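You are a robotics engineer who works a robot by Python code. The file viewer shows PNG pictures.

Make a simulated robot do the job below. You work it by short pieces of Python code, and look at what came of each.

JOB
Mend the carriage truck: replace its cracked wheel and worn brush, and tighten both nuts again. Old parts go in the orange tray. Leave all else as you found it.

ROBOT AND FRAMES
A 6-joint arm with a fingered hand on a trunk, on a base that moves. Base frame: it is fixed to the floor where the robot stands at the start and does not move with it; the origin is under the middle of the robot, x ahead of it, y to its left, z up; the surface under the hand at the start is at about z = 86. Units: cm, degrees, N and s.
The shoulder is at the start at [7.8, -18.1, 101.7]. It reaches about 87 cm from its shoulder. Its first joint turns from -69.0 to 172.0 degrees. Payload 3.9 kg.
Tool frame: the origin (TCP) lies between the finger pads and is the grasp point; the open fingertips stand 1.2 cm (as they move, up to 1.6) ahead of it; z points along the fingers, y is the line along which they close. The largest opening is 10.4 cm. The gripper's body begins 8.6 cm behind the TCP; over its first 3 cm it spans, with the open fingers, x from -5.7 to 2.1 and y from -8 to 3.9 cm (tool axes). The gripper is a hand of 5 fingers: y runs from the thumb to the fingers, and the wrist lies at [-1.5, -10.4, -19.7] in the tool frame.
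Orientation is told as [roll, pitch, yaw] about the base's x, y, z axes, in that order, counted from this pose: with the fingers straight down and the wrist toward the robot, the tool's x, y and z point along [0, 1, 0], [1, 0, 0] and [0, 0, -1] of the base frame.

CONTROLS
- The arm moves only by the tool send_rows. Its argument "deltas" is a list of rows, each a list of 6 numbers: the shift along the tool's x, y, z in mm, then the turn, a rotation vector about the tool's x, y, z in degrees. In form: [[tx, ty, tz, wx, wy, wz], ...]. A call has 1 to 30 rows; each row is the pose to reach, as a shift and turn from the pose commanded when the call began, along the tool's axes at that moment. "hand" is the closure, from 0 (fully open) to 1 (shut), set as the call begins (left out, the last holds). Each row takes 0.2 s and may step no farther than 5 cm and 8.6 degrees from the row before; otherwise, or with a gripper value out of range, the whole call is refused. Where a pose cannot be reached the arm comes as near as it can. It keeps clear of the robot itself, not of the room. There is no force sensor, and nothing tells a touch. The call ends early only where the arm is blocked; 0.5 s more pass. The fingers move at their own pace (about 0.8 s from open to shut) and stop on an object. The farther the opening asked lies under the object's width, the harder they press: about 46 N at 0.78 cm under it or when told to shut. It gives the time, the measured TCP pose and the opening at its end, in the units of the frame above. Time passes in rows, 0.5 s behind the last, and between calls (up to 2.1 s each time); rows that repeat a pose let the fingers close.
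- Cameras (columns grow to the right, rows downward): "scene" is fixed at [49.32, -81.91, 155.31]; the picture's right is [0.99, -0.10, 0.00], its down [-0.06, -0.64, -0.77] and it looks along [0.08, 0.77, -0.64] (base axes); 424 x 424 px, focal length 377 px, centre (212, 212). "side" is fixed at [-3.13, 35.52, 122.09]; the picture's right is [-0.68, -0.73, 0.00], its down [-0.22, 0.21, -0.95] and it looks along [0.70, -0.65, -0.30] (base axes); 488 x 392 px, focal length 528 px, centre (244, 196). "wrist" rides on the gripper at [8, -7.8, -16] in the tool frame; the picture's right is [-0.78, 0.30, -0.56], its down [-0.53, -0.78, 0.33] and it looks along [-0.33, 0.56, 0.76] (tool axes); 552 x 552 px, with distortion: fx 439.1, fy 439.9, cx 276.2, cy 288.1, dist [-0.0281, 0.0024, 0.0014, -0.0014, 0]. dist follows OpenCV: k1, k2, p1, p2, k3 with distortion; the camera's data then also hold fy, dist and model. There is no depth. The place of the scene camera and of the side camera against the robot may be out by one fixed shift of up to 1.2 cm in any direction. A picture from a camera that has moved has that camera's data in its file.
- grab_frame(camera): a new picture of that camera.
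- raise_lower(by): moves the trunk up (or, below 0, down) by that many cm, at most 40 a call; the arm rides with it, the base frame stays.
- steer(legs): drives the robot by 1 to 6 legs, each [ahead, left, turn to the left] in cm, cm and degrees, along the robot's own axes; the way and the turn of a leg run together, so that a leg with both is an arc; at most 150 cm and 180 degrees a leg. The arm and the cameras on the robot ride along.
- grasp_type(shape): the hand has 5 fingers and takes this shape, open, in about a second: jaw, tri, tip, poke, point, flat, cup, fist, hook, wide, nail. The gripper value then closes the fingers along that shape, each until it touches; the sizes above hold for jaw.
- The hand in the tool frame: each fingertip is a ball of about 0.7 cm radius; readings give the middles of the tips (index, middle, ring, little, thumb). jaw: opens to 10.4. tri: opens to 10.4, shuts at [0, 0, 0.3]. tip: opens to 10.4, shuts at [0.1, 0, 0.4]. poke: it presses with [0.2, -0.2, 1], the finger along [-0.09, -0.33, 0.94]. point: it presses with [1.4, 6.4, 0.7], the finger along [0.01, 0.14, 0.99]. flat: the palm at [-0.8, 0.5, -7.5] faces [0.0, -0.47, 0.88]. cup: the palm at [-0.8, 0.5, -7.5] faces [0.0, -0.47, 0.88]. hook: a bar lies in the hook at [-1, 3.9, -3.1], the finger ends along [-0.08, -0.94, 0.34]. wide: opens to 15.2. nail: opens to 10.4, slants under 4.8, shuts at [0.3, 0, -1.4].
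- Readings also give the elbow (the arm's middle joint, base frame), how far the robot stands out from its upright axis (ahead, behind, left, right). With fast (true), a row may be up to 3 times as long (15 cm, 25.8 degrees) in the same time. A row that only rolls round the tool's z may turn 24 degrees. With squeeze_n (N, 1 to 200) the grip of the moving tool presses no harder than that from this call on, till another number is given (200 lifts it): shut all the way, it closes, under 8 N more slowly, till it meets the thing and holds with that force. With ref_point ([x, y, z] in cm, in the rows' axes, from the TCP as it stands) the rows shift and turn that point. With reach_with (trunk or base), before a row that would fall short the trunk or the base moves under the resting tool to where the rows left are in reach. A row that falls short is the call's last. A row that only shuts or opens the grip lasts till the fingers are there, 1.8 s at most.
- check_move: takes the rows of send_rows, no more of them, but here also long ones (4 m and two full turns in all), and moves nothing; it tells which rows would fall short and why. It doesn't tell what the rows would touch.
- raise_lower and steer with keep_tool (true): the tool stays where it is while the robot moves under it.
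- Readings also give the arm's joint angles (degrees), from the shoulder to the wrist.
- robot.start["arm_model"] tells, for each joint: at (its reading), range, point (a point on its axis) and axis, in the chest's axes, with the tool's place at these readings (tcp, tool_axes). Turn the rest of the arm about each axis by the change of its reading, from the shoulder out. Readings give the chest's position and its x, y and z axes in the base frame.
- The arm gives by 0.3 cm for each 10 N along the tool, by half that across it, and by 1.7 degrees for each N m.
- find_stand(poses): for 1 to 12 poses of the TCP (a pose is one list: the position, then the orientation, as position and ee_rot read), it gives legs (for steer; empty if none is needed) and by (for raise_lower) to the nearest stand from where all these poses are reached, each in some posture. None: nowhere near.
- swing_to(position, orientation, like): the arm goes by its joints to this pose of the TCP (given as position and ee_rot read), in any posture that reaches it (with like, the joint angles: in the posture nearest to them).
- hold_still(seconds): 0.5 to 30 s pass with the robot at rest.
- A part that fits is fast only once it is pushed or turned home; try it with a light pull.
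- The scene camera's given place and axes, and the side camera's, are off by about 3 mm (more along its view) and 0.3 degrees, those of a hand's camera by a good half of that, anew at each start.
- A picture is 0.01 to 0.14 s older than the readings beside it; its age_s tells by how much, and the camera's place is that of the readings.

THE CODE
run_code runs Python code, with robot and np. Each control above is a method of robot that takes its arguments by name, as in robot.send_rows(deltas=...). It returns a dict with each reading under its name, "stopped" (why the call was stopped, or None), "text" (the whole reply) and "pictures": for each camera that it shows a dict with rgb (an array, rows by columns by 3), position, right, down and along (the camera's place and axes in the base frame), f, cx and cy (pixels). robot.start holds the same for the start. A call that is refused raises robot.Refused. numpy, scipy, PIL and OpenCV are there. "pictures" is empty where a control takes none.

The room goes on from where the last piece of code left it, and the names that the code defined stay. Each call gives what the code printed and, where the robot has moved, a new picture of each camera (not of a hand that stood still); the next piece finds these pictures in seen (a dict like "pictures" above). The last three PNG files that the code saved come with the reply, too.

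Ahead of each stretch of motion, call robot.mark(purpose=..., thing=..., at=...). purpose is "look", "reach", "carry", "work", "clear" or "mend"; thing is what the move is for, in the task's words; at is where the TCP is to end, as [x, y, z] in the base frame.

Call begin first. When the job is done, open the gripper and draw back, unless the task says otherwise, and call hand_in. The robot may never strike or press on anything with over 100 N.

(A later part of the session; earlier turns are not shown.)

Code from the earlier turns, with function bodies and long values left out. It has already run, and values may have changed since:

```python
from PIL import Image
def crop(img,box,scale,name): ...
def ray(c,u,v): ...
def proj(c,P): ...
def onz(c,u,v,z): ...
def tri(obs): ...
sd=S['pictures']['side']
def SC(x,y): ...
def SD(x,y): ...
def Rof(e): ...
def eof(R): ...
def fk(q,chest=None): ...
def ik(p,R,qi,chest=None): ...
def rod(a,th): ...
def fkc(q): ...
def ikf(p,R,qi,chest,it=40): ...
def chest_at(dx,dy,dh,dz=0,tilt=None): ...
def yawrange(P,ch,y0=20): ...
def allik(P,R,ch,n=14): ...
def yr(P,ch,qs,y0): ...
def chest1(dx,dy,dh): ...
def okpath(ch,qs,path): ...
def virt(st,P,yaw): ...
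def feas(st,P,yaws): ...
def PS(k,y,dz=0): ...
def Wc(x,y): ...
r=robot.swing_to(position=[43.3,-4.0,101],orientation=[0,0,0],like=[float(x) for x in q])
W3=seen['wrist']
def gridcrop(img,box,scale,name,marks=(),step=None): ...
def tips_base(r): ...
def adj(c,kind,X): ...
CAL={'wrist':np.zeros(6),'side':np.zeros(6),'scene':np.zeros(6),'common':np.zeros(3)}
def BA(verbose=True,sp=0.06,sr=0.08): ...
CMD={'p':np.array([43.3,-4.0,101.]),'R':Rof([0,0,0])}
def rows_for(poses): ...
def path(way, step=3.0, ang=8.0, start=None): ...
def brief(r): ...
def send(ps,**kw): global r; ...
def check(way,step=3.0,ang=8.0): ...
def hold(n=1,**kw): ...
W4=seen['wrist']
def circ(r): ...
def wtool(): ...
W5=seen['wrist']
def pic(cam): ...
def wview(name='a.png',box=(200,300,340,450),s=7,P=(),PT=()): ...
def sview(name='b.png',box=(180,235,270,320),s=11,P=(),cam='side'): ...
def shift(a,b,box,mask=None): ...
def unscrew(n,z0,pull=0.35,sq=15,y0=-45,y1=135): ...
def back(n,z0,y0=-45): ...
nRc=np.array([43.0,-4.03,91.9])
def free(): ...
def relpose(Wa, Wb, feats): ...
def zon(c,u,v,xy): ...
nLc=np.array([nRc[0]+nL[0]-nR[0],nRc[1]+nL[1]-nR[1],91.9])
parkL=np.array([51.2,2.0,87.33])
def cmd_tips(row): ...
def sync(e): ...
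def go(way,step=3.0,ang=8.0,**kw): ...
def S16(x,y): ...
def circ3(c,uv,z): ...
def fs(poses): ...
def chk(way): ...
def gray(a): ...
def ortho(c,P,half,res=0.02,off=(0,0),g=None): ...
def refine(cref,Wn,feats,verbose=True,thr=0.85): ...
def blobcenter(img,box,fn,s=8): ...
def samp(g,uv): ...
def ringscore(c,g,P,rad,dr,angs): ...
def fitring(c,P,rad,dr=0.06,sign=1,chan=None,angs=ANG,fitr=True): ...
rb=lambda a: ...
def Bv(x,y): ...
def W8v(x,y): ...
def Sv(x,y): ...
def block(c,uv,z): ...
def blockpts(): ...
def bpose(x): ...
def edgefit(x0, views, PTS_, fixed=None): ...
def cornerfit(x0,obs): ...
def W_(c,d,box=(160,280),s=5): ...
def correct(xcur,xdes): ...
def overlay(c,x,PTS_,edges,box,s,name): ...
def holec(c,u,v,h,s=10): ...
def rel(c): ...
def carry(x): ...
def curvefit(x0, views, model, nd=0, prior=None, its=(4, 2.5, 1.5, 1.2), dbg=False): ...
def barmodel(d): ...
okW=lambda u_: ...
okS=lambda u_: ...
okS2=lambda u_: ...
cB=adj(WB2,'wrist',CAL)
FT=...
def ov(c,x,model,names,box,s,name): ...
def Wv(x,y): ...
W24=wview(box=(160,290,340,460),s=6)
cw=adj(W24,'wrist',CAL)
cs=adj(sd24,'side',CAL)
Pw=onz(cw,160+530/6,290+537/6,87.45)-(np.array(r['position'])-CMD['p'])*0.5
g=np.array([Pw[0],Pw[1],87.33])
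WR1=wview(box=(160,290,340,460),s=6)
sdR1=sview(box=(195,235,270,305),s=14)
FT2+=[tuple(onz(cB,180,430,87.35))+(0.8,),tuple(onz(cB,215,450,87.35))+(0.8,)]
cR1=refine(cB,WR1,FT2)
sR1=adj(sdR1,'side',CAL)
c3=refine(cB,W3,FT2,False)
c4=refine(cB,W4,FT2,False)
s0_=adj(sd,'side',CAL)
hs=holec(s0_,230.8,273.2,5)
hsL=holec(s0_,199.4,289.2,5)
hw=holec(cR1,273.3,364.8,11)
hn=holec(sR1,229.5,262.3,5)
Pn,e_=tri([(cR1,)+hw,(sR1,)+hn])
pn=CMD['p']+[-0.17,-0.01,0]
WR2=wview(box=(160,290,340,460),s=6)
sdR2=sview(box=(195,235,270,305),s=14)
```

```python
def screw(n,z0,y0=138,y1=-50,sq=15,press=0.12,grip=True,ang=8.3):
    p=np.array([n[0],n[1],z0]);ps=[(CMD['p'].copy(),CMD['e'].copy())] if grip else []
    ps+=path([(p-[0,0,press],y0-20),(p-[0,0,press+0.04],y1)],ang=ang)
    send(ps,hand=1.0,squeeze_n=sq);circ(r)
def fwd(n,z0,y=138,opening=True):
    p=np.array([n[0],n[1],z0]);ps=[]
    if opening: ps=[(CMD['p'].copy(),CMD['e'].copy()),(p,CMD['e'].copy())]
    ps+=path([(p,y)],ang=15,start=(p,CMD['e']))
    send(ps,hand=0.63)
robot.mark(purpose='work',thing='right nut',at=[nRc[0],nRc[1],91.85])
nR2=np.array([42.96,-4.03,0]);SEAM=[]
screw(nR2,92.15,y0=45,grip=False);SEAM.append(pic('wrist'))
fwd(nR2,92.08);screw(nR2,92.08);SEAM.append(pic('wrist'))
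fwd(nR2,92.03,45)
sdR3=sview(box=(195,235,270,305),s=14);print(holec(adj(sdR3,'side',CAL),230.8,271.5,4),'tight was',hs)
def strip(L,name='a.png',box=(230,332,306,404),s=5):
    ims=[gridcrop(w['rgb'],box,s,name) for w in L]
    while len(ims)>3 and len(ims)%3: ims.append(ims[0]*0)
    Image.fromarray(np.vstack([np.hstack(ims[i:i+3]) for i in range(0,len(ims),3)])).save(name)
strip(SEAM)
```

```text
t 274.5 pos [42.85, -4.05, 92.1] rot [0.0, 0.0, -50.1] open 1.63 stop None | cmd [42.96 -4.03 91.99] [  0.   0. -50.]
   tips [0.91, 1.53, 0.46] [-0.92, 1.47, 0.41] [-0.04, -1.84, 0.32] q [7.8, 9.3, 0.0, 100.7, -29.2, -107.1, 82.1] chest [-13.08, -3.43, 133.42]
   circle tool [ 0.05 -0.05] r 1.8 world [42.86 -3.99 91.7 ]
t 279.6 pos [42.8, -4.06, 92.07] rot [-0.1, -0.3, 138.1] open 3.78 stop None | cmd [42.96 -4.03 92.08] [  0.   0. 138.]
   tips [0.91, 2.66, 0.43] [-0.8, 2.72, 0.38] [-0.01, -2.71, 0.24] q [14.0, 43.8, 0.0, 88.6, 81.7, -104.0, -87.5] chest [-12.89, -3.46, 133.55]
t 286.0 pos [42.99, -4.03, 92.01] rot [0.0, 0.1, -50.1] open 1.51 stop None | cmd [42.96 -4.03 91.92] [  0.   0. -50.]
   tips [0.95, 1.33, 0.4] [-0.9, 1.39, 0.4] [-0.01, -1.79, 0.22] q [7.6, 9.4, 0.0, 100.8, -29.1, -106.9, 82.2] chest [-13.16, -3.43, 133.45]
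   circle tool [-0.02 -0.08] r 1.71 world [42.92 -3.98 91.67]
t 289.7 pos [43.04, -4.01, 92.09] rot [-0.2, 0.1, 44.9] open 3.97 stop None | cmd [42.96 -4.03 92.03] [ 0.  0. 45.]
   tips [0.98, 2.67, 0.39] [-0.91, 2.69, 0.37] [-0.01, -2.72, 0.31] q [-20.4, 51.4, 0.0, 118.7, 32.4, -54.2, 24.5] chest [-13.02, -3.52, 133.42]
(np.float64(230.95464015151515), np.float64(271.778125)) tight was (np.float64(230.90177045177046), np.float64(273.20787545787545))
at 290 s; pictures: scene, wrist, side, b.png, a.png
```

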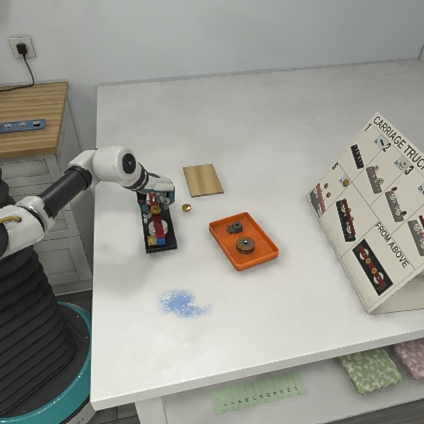

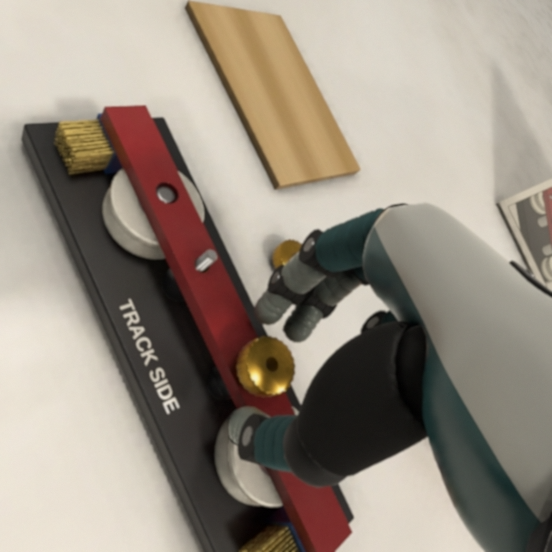

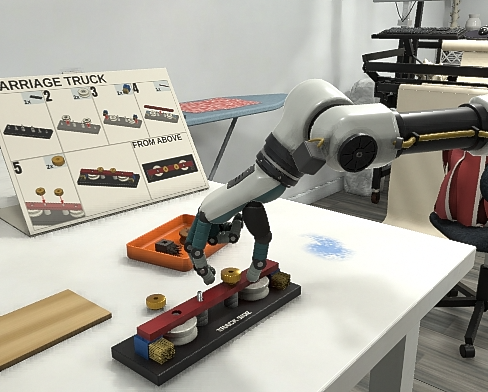

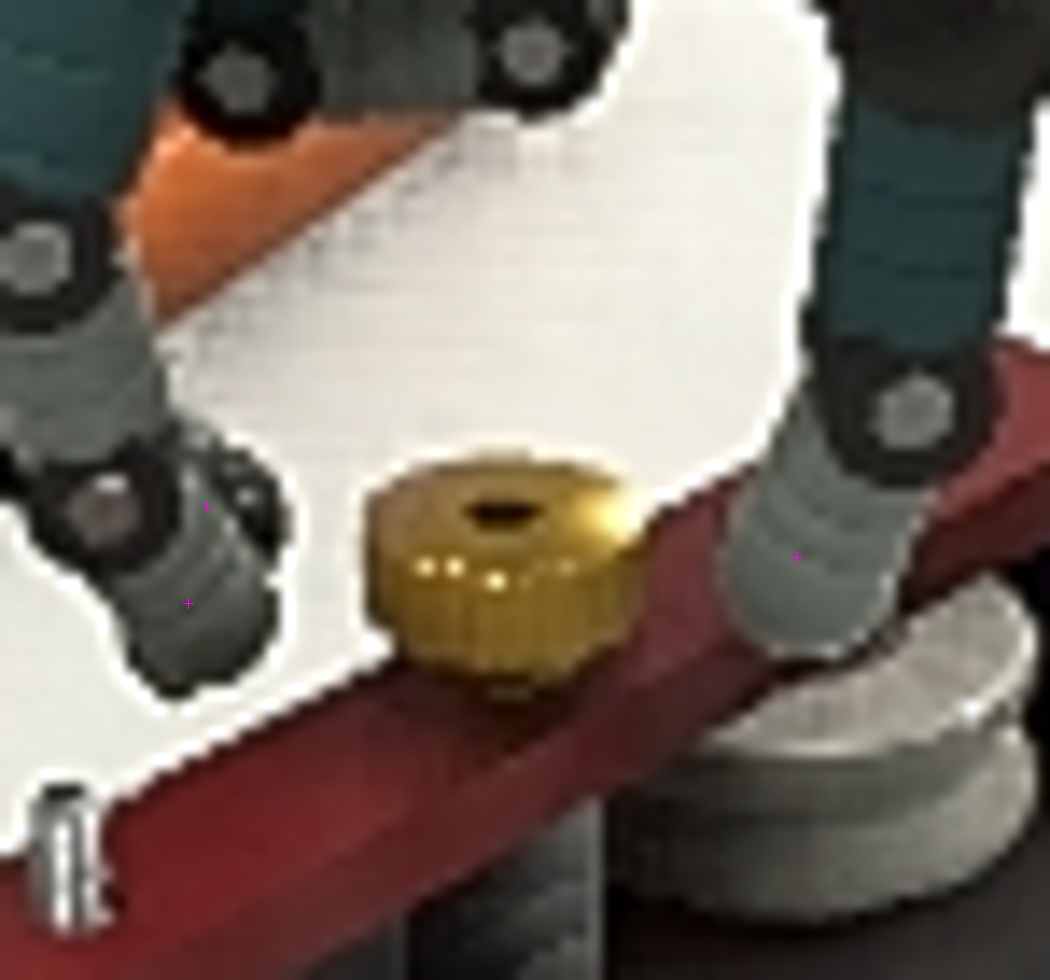

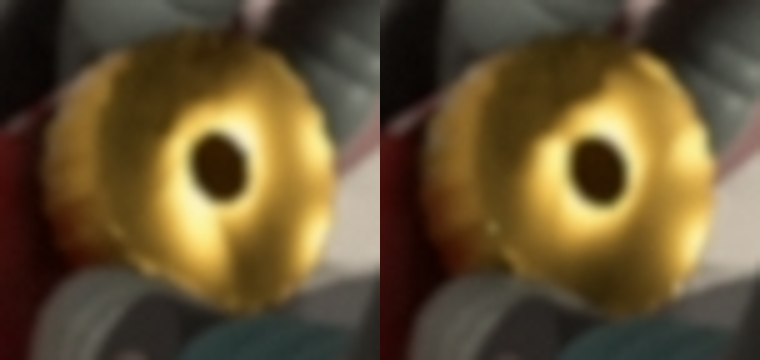

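```python
zg=92.03
for k in range(4):
    fwd(nR2,zg,opening=k>0);screw(nR2,zg);SEAM.append(pic('wrist'));zg-=0.05
    if r['stopped']:break
strip(SEAM)
```

```text
t 292.1 pos [42.93, -4.06, 91.82] rot [0.2, -0.3, 137.9] open 3.97 stop None | cmd [42.96 -4.03 92.03] [  0.   0. 138.]
   tips [0.98, 2.67, 0.39] [-0.91, 2.69, 0.37] [-0.01, -2.72, 0.31] q [14.3, 43.6, 0.0, 88.1, 81.5, -104.4, -87.5] chest [-12.87, -3.58, 133.55]
t 298.3 pos [42.89, -3.96, 91.79] rot [0.0, -0.1, -49.9] open 1.88 stop None | cmd [42.96 -4.03 91.87] [  0.   0. -50.]
   tips [0.94, 1.52, 0.41] [-0.94, 1.47, 0.39] [-0.12, -1.81, 0.3] q [7.5, 9.2, 0.0, 100.6, -29.3, -106.6, 82.2] chest [-13.14, -3.48, 133.45]
   circle tool [ 0.04 -0.03] r 1.79 world [42.9  -3.91 91.42]
t 302.8 pos [43.12, -4.04, 92.04] rot [0.1, -0.2, 138.2] open 3.84 stop None | cmd [42.96 -4.03 91.98] [  0.   0. 138.]
   tips [0.92, 2.54, 0.45] [-0.81, 2.72, 0.41] [-0.02, -2.71, 0.31] q [14.6, 43.5, 0.0, 87.8, 81.3, -104.7, -87.7] chest [-13.14, -3.52, 133.41]
t 308.8 pos [42.91, -4.0, 91.9] rot [-0.1, 0.0, -50.0] open 1.99 stop None | cmd [42.96 -4.03 91.82] [  0.   0. -50.]
   tips [0.85, 1.63, 0.27] [-0.94, 1.5, 0.33] [0.01, -1.7, 0.31] q [7.5, 9.2, 0.0, 100.6, -29.4, -106.7, 82.3] chest [-13.13, -3.34, 133.41]
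   circle tool [0.06 0.06] r 1.76 world [43.  -4.  91.6]
t 313.0 pos [43.01, -4.06, 92.08] rot [0.0, -0.3, 138.1] open 3.9 stop None | cmd [42.96 -4.03 91.93] [  0.   0. 138.]
   tips [0.82, 2.62, 0.45] [-0.9, 2.57, 0.35] [0.0, -2.86, 0.33] q [14.3, 43.5, 0.0, 88.0, 81.3, -104.4, -87.8] chest [-13.01, -3.41, 133.54]
t 319.4 pos [43.0, -3.96, 91.69] rot [0.1, 0.1, -49.9] open 1.72 stop None | cmd [42.96 -4.03 91.77] [  0.   0. -50.]
   tips [0.86, 1.44, 0.44] [-0.89, 1.44, 0.27] [0.07, -1.77, 0.28] q [7.5, 9.3, 0.0, 100.6, -29.1, -106.5, 82.3] chest [-13.11, -3.36, 133.43]
   circle tool [-0.02 -0.05] r 1.73 world [42.96 -3.93 91.36]
t 323.9 pos [42.91, -3.99, 91.94] rot [0.2, -0.2, 138.0] open 3.94 stop None | cmd [42.96 -4.03 91.88] [  0.   0. 138.]
   tips [0.87, 2.62, 0.42] [-1.0, 2.73, 0.45] [0.06, -2.71, 0.31] q [14.3, 43.4, 0.0, 88.0, 81.1, -104.5, -87.5] chest [-12.99, -3.59, 133.48]
t 330.4 pos [43.01, -3.97, 91.77] rot [0.1, 0.2, -50.2] open 1.77 stop None | cmd [42.96 -4.03 91.72] [  0.   0. -50.]
   tips [0.89, 1.39, 0.43] [-0.91, 1.46, 0.38] [-0.27, -1.81, 0.17] q [7.7, 9.3, 0.0, 100.2, -29.1, -106.5, 82.6] chest [-13.17, -3.53, 133.46]
   circle tool [-0.07 -0.07] r 1.75 world [42.91 -3.96 91.44]
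at 330 s; pictures: scene, wrist, side, a.png
```

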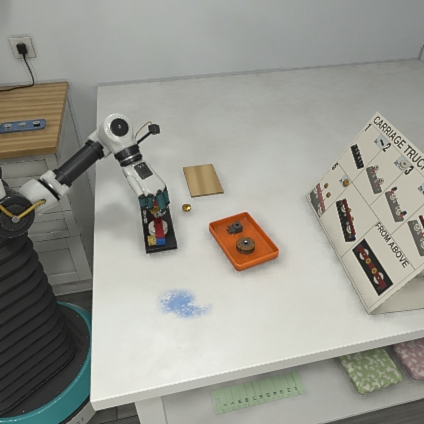

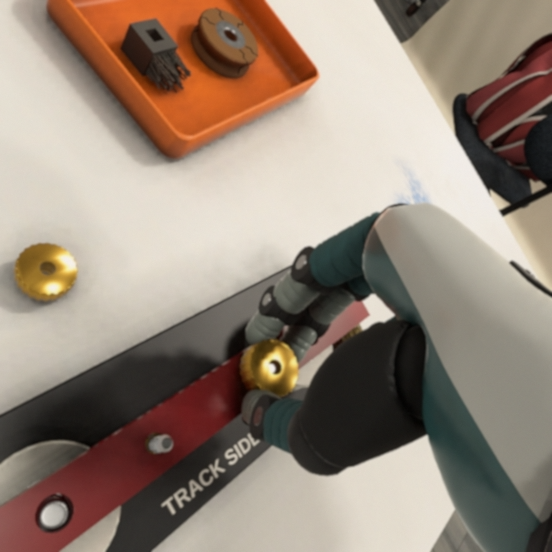

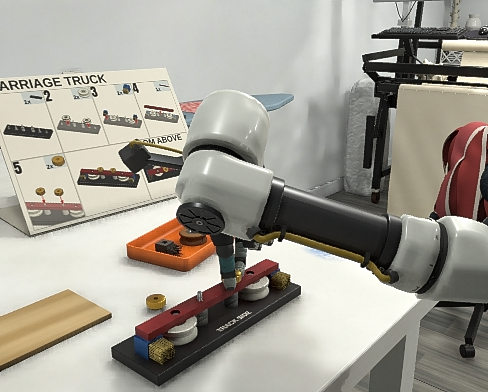

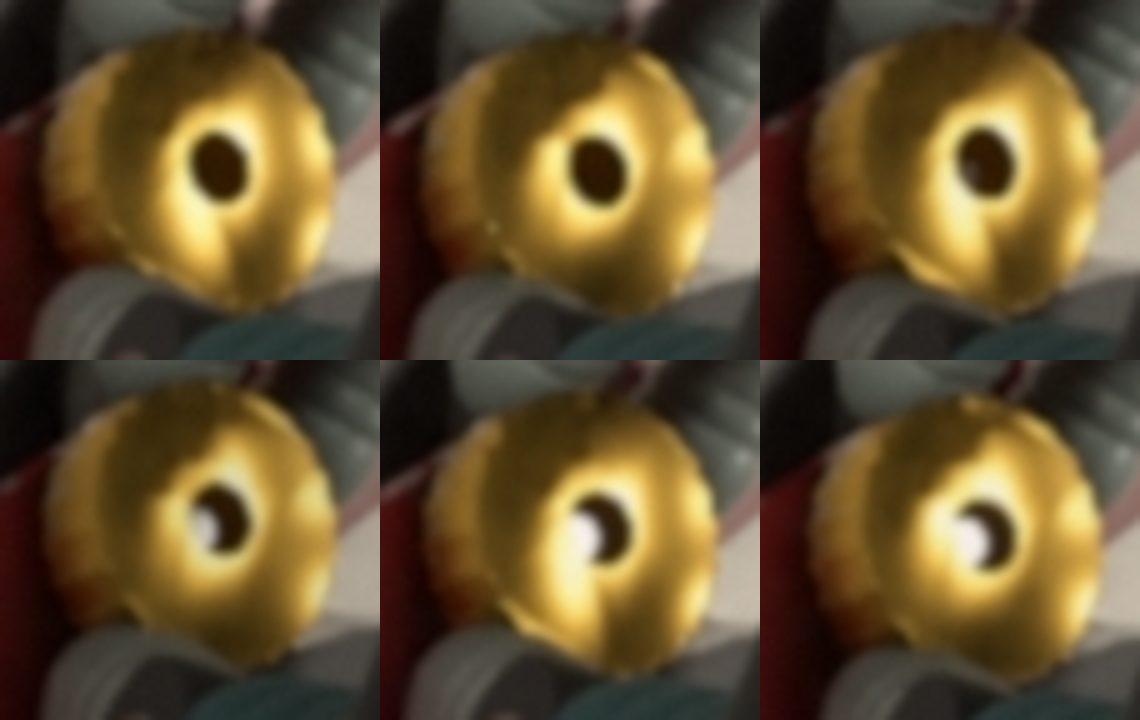

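```python
fwd(nR2,91.85,45);sdR4=pic('side');print('height',holec(adj(sdR4,'side',CAL),230.8,273,4),'tight was',hs);WT0=pic('wrist')
screw(nR2,91.85,y0=45,sq=26,press=0.03,ang=6.5);SEAM.append(pic('wrist'))
strip([W5,SEAM[-2],SEAM[-1]],s=5);wview('b.png');
```

```text
t 334.3 pos [42.97, -4.0, 91.75] rot [0.2, -0.1, 45.0] open 4.09 stop None | cmd [42.96 -4.03 91.85] [ 0.  0. 45.]
   tips [0.87, 2.74, 0.42] [-0.76, 2.69, 0.4] [-0.21, -2.83, 0.34] q [-20.4, 51.0, 0.0, 118.5, 32.4, -53.9, 24.1] chest [-13.09, -3.63, 133.44]
height (np.float64(230.84707057256992), np.float64(273.072103861518)) tight was (np.float64(230.90177045177046), np.float64(273.20787545787545))
t 339.1 pos [42.85, -3.99, 91.87] rot [0.1, -0.1, -49.7] open 1.94 stop None | cmd [42.96 -4.03 91.78] [  0.   0. -50.]
   tips [0.89, 1.54, 0.32] [-0.87, 1.56, 0.29] [-0.13, -1.59, 0.23] q [7.4, 9.1, 0.0, 100.6, -29.3, -106.3, 82.2] chest [-13.21, -3.4, 133.47]
   circle tool [-0.01  0.1 ] r 1.7 world [42.91 -4.07 91.59]
at 339 s; pictures: scene, wrist, side, a.png, b.png
```

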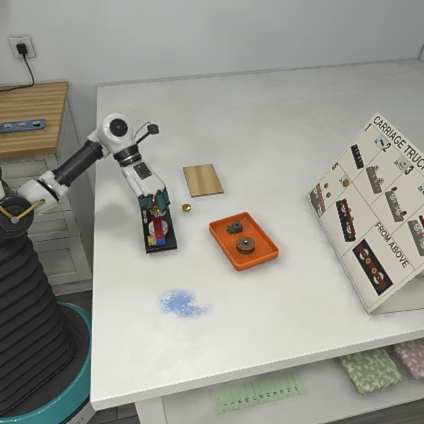

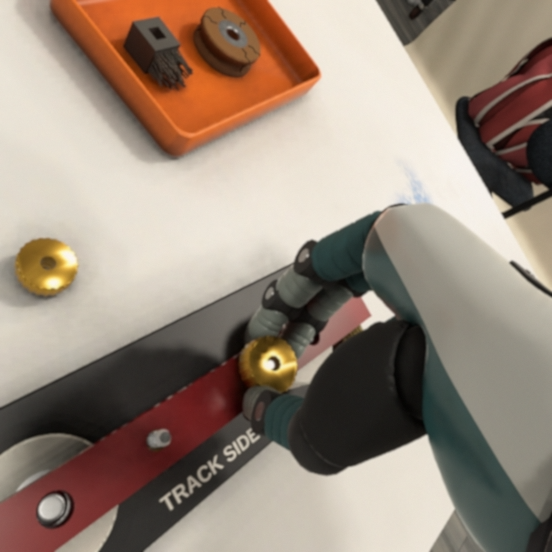

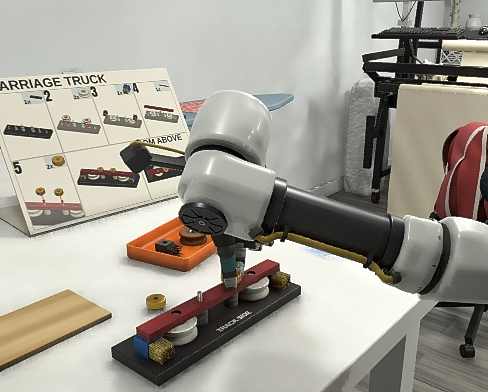

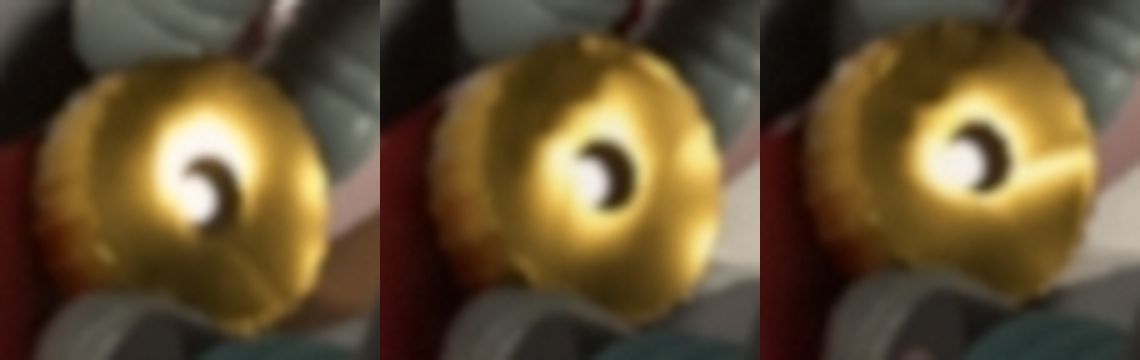

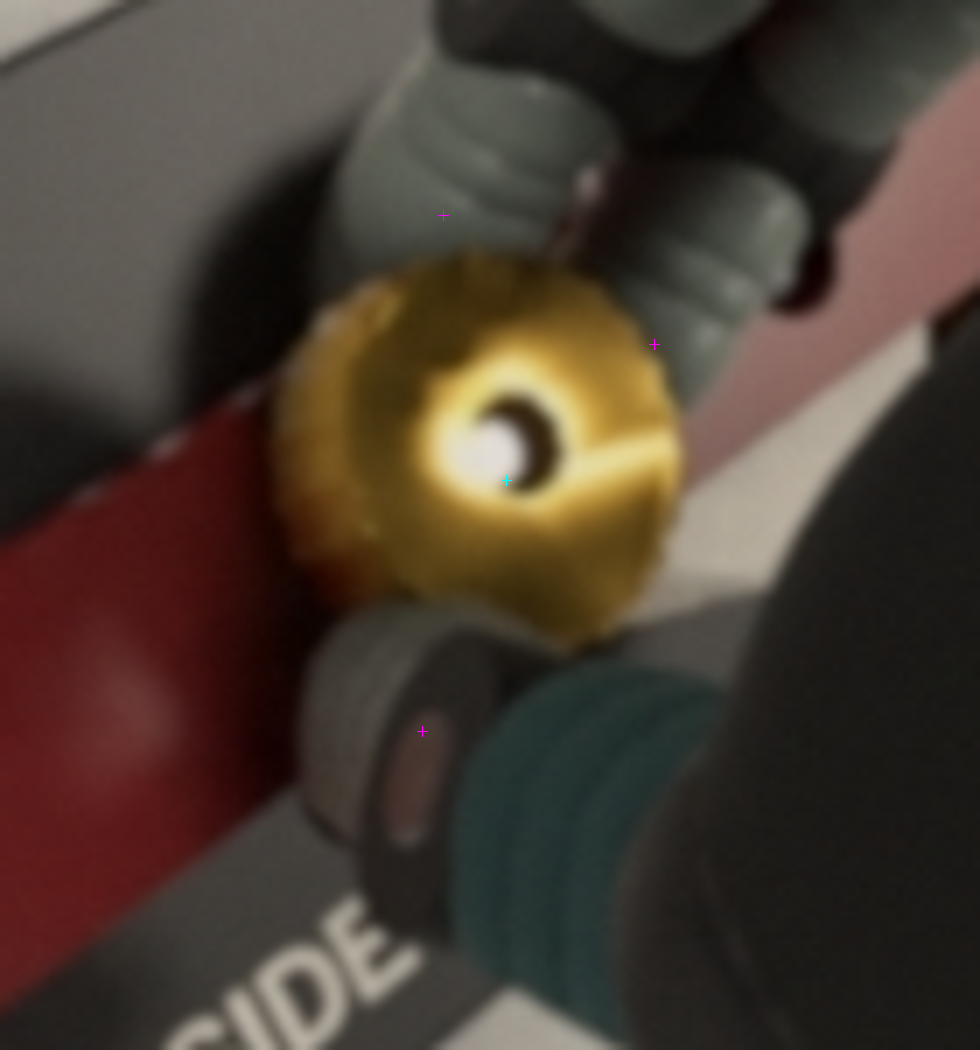

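```python
fwd(nR2,91.85,30);sdR5=pic('side');print('height',holec(adj(sdR5,'side',CAL),230.8,273,4),'tight was',hs)
screw(nR2,91.85,y0=30,sq=30,press=0.03,ang=6.0);SEAM.append(pic('wrist'))
strip([W5,SEAM[-2],SEAM[-1]],s=5);wview('b.png');
```

```text
t 341.7 pos [42.93, -4.06, 91.74] rot [-0.1, -0.2, 30.3] open 3.91 stop None | cmd [42.96 -4.03 91.85] [ 0.  0. 30.]
   tips [0.82, 2.61, 0.42] [-0.87, 2.67, 0.3] [0.02, -2.7, 0.28] q [-17.3, 41.7, 0.0, 119.5, 18.9, -64.0, 35.3] chest [-13.06, -3.69, 133.55]
height (np.float64(230.88505674653214), np.float64(273.1802648171501)) tight was (np.float64(230.90177045177046), np.float64(273.20787545787545))
t 346.3 pos [43.23, -4.59, 91.83] rot [0.0, -0.6, -50.2] open 0.76 stop None | cmd [42.96 -4.03 91.78] [  0.   0. -50.]
   tips [0.68, 0.82, 0.32] [-1.41, 1.15, 0.34] [-0.64, 0.81, -0.6] q [7.4, 9.4, 0.0, 100.3, -29.8, -106.5, 82.5] chest [-13.05, -3.82, 133.41]
   circle tool [0.  3.3] r 2.58 world [45.35 -7.13 91.84]
at 346 s; pictures: scene, wrist, side, a.png, b.png
```

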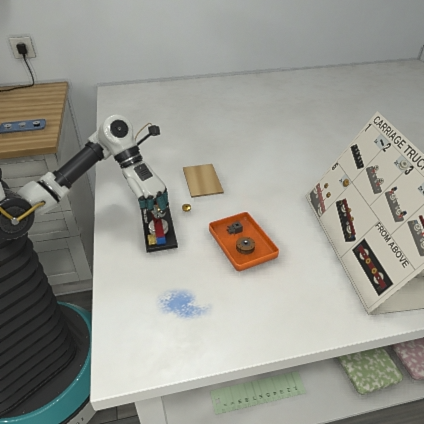

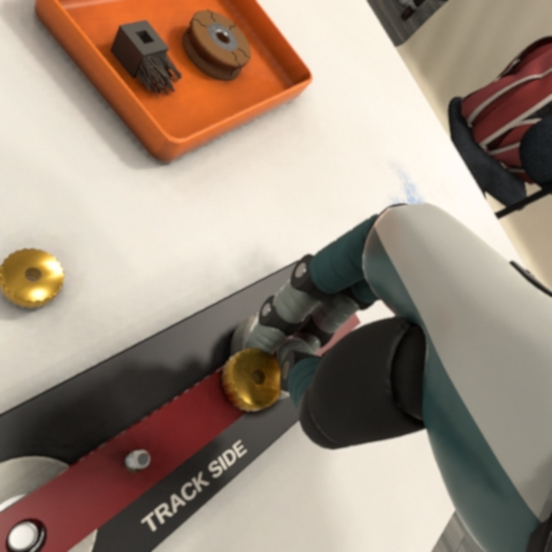

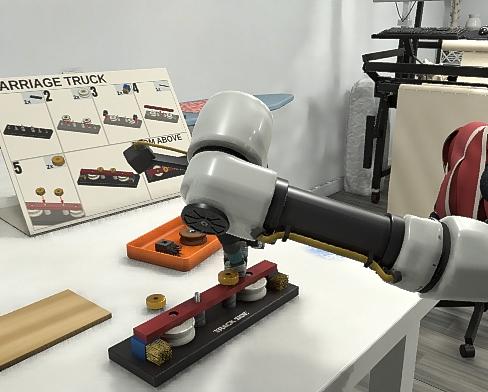

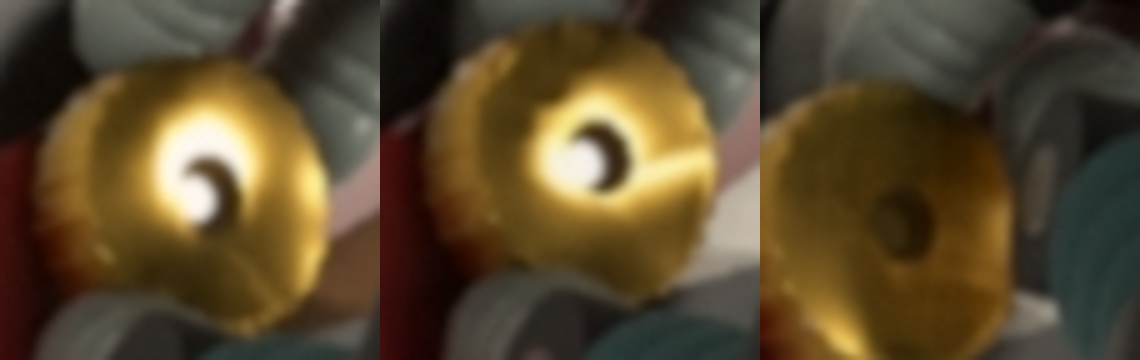

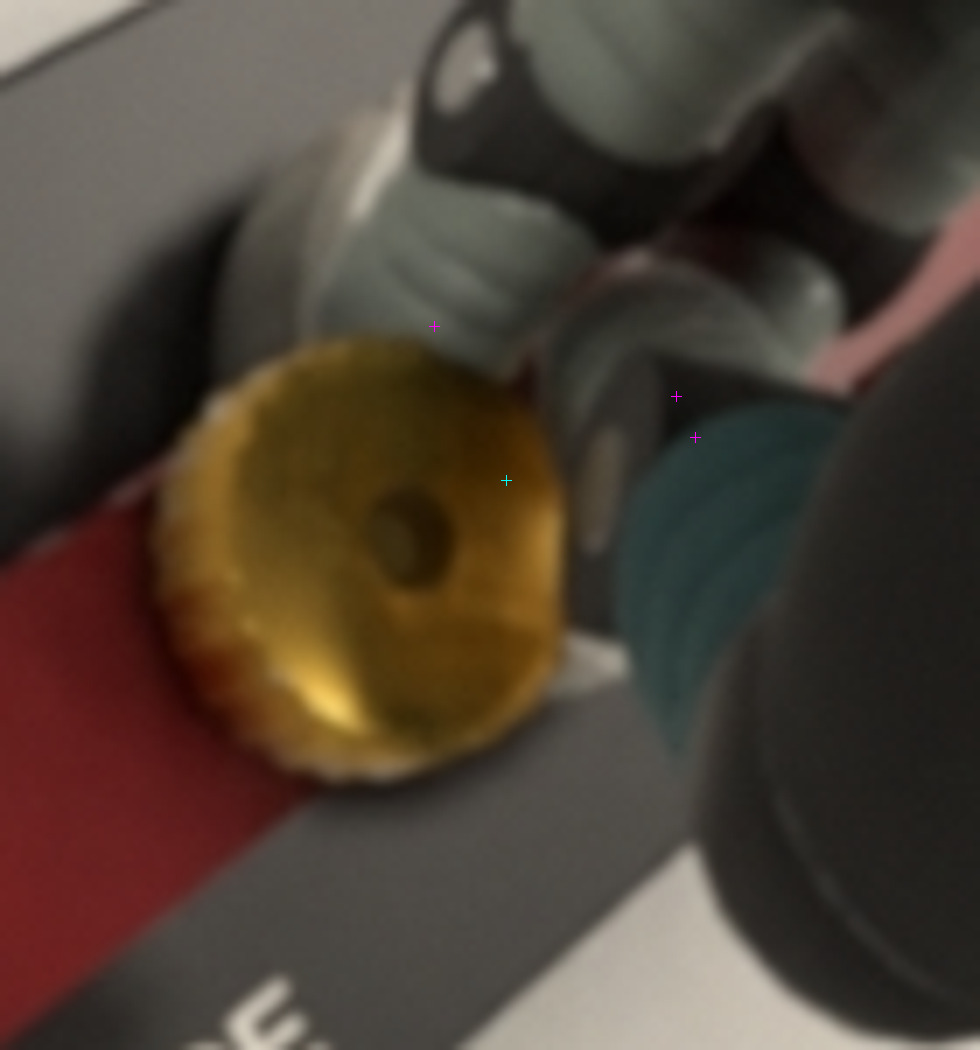

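```python
robot.mark(purpose='clear',thing='right nut',at=[nR2[0],nR2[1],94.2])
p=CMD['p'].copy();e=CMD['e'].copy()
send([(p,e),(p,e),(p+[0,0,0.6],e),(p+[0,0,1.4],e),(p+[0,0,2.2],e)],hand=1.0,squeeze_n=1)
robot.mark(purpose='reach',thing='left nut',at=[parkL[0],parkL[1],87.33])
go([([47,-1,94.0],0),([parkL[0],parkL[1],91.8],45),([parkL[0],parkL[1],89.6],50)],hand=0.63)
W25=wview(box=(160,290,340,460),s=6);sd25=sview(box=(100,240,310,392),s=5.5);r25=r
for nm,b in {'L corner':(104,340,122,362),'front corner':(148,368,170,382),'R corner':(290,280,308,300),'text':(214,308,254,334),'nutR':(220,268,242,286)}.items(): print(nm,shift(sd['rgb'],sd25['rgb'],b))
```

```text
t 348.5 pos [43.05, -4.0, 93.93] rot [0.0, 0.0, -49.9] open 0.01 stop None | cmd [42.96 -4.03 93.98] [  0.   0. -50.]
   tips [1.01, 0.33, 0.38] [-0.78, 0.36, 0.4] [-0.01, -0.68, 0.33] q [8.9, 9.7, 0.0, 102.9, -29.4, -109.7, 80.3] chest [-13.16, -3.52, 133.48]
t 351.8 pos [51.24, 1.92, 89.57] rot [0.1, 0.3, 50.1] open 3.83 stop None | cmd [51.2  2.  89.6] [ 0.  0. 50.]
   tips [0.91, 2.6, 0.38] [-0.82, 2.64, 0.36] [0.05, -2.67, 0.23] q [7.2, 32.8, 0.0, 95.1, 36.2, -64.8, -5.1] chest [-13.05, -3.56, 133.58]
L corner (array([-4.75,  2.12]), 0.99)
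front corner (array([-4.38,  2.5 ]), 0.84)
R corner (array([-3.  ,  1.25]), 0.99)
text (array([-4.,  2.]), 0.93)
nutR (array([-3.75,  1.5 ]), 0.94)
at 352 s; pictures: scene, wrist, side, a.png, b.png
```

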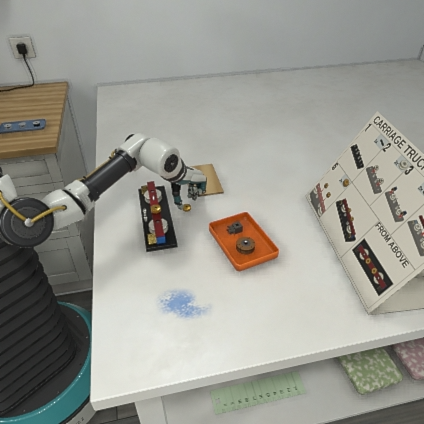

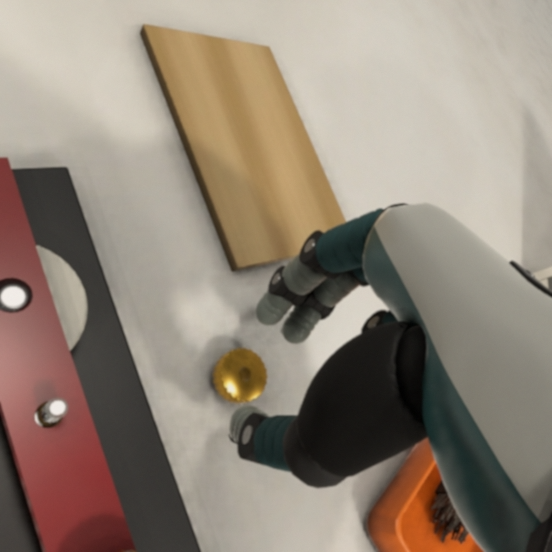

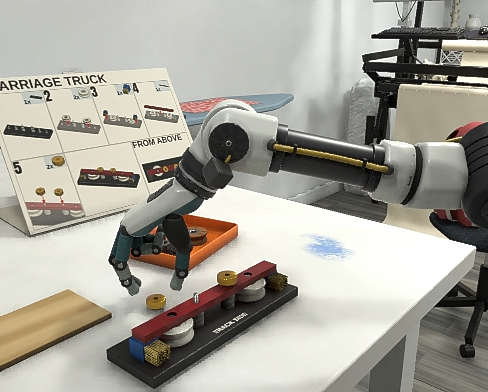

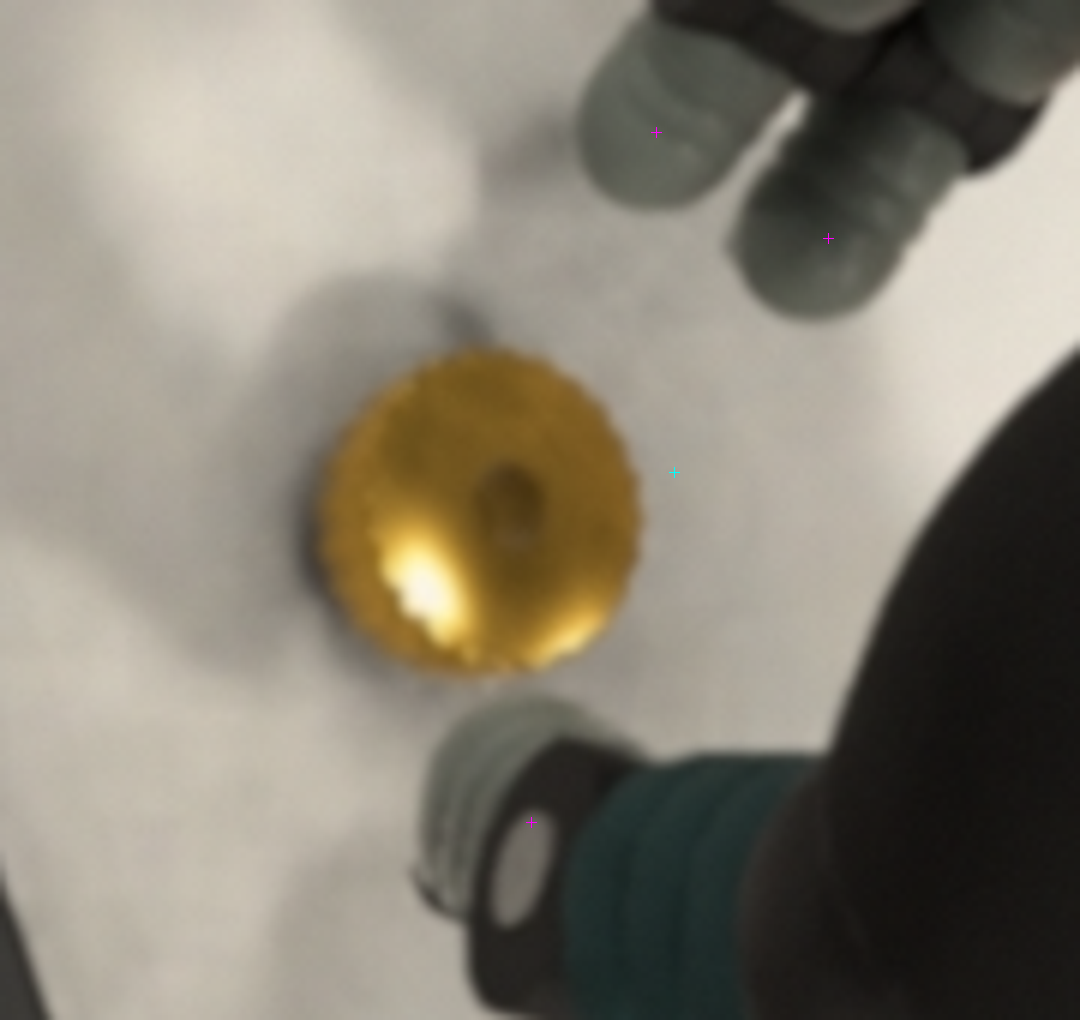

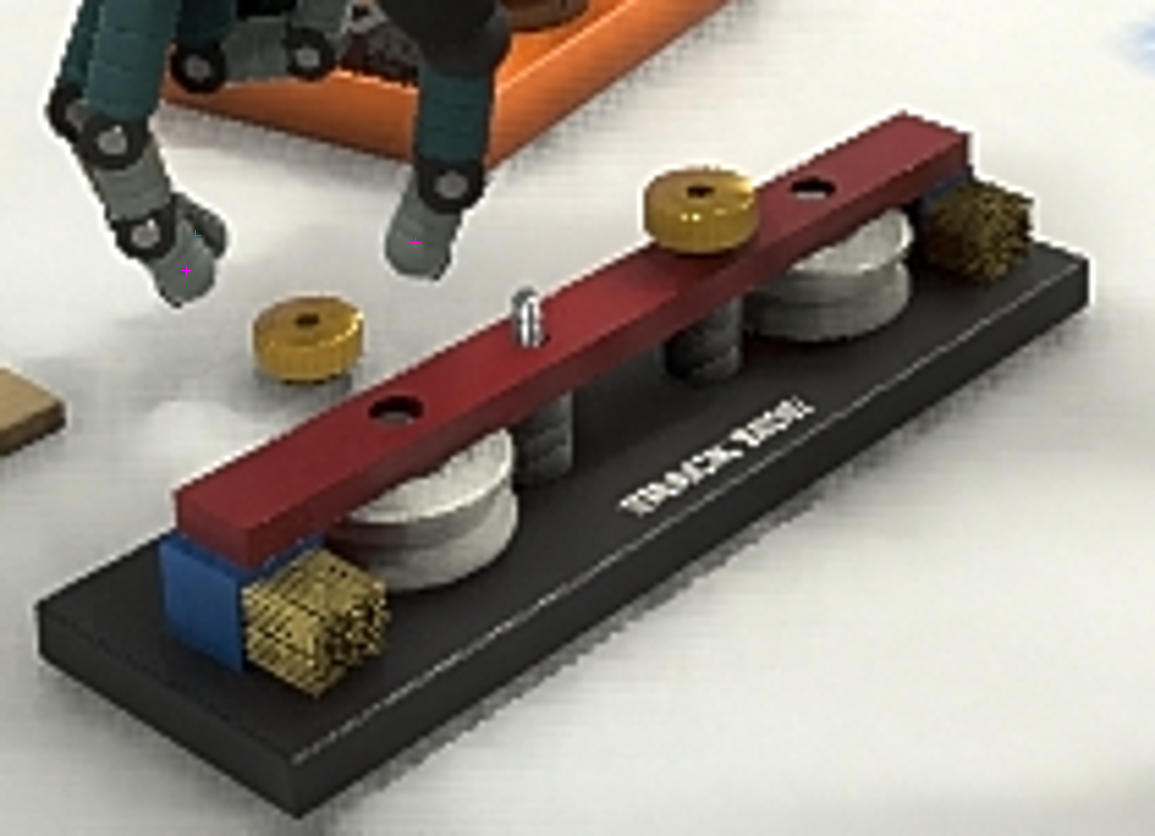

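```python
cw=adj(W25,'wrist',CAL)
pn=onz(cw,245.0,374.3,87.45);print('nutL',pn, 'park',parkL)
cs=adj(sd,'side',CAL)
print(hs,hsL,nLc,nRc)
for nm,(u,v),z,d in [('nutR',hs,91.85,(-3.75,1.5)),('nutL',hsL,91.85,(-4,1.8)),('nutL',hsL,91.85,(-4.4,2.2))]:
    print(nm,onz(cs,u+d[0],v+d[1],z)-onz(cs,u,v,z))
P,e=tri([(adj(sd25,'side',CAL),195.6,294),(cw,58,408)]);print(P,e)
print(onz(cw,58,408,91.45),onz(adj(sd25,'side',CAL),195.6,294,91.45), onz(cs,*hsL,91.85),onz(cs,*hs,91.85))
Image.fromarray(W25['rgb']).resize((1104,1104),Image.BICUBIC).save('a.png')
gridcrop(sd25['rgb'],(140,240,280,360),8,'b.png')
gridcrop(sd['rgb'],(140,240,280,360),8,'c.png')
```

```text
nutL [51.16  1.9  87.45] park [51.2   2.   87.33]
(np.float64(230.90177045177046), np.float64(273.20787545787545)) (np.float64(199.52980676328502), np.float64(289.3268115942029)) [42.31  1.47 91.9 ] [43.   -4.03 91.9 ]
nutR [0.   0.63 0.  ]
nutL [-0.03  0.62  0.  ]
nutL [-0.08  0.72  0.  ]
[42.4   2.05 91.48] [0.03, 0.03]
[42.42  2.07 91.45] [42.43  2.   91.45] [42.42  1.4  91.85] [43.13 -4.18 91.85]
at 352 s; pictures: a.png, b.png, c.png
```

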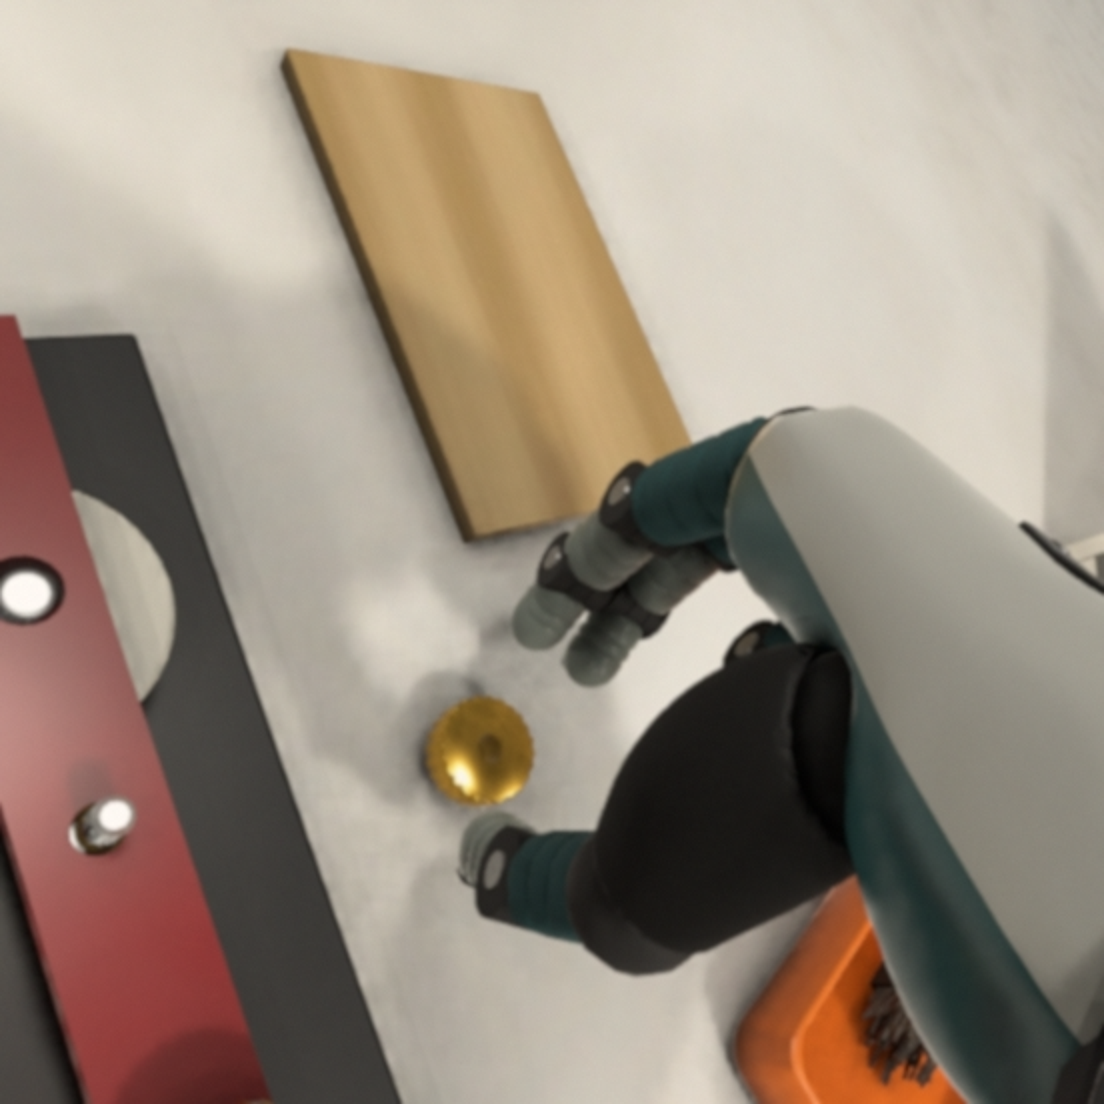

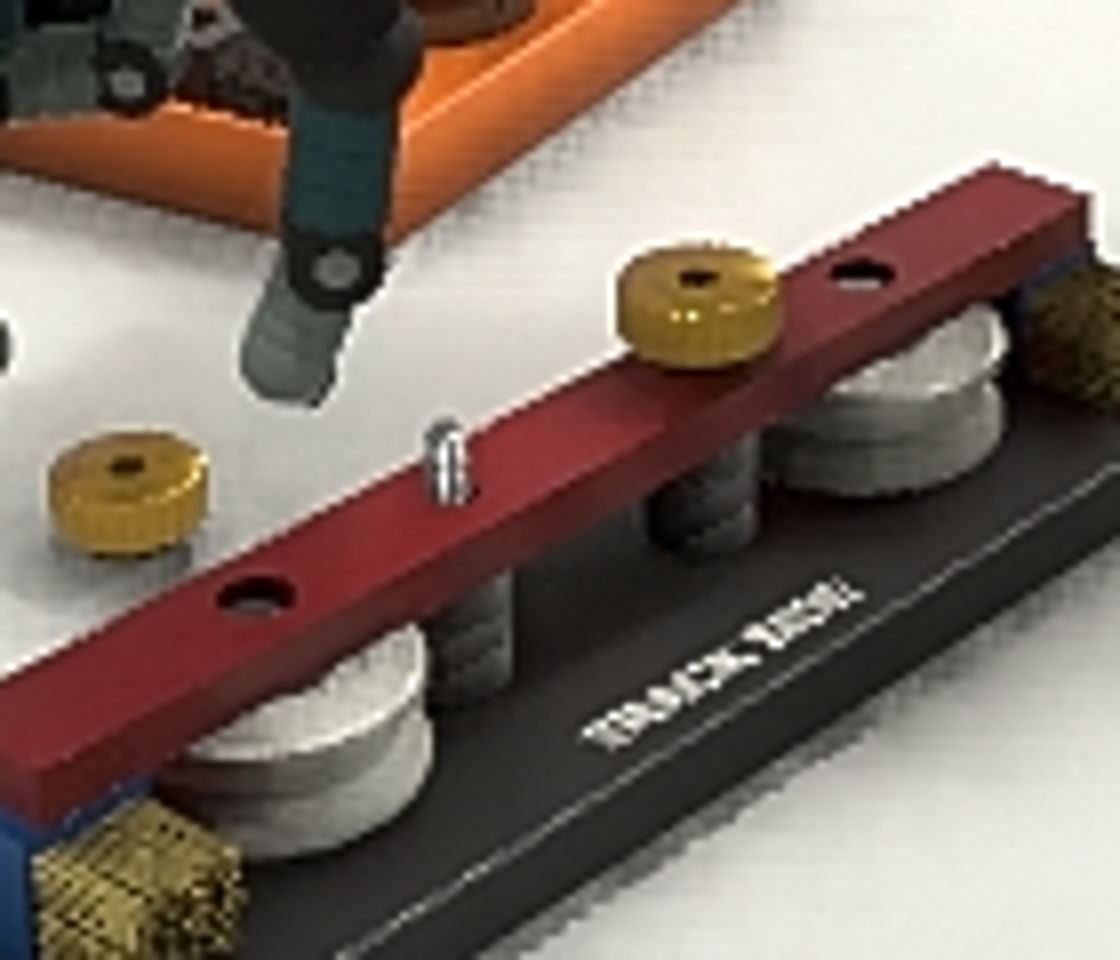

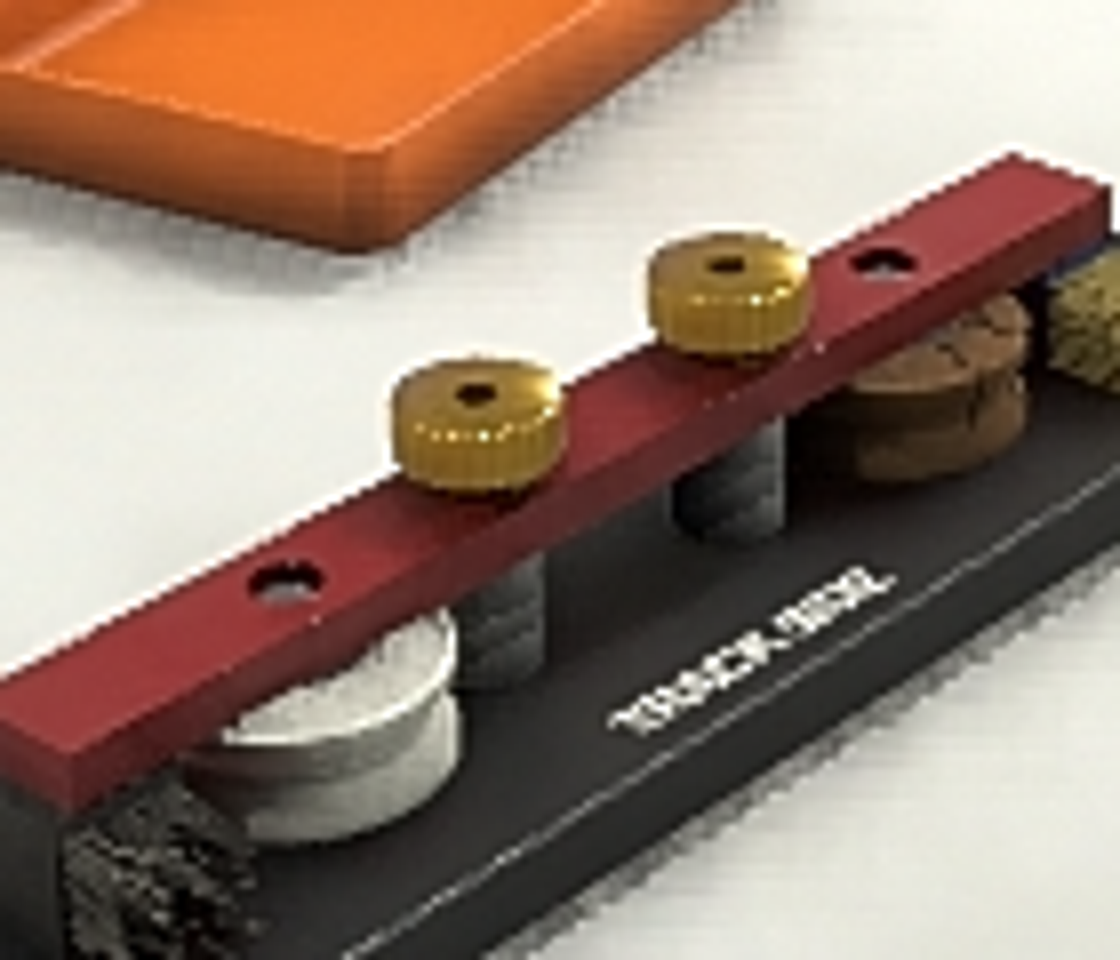

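```python
robot.mark(purpose='reach',thing='left nut',at=[51.14,1.94,87.33])
go([([51.14,1.94,88.0],50,1.0),([51.14,1.94,87.33],50,0.5)])
hold(1,hand=1.0,squeeze_n=12);circ(r)
W26=wview('a.png',box=(200,300,340,430),s=7);sview('b.png',box=(120,260,200,330),s=11);
```

```text
t 353.0 pos [51.12, 2.0, 87.28] rot [0.0, 0.2, 49.9] open 3.83 stop None | cmd [51.14  1.94 87.33] [ 0.  0. 50.]
   tips [0.91, 2.6, 0.38] [-0.82, 2.64, 0.36] [0.05, -2.67, 0.23] q [7.1, 30.9, 0.0, 92.1, 35.3, -62.3, -7.0] chest [-13.06, -3.56, 133.58]
t 354.4 pos [51.12, 2.01, 87.32] rot [0.0, 0.2, 49.9] open 1.77 stop None | cmd [51.14  1.94 87.33] [ 0.  0. 50.]
   tips [0.79, 1.48, 0.49] [-0.91, 1.41, 0.34] [0.04, -1.92, 0.36] q [7.1, 30.9, 0.0, 92.1, 35.2, -62.3, -7.0] chest [-13.07, -3.56, 133.58]
   circle tool [ 0.   -0.13] r 1.79 world [51.03  1.91 86.92]
at 354 s; pictures: scene, wrist, side, a.png, b.png
```

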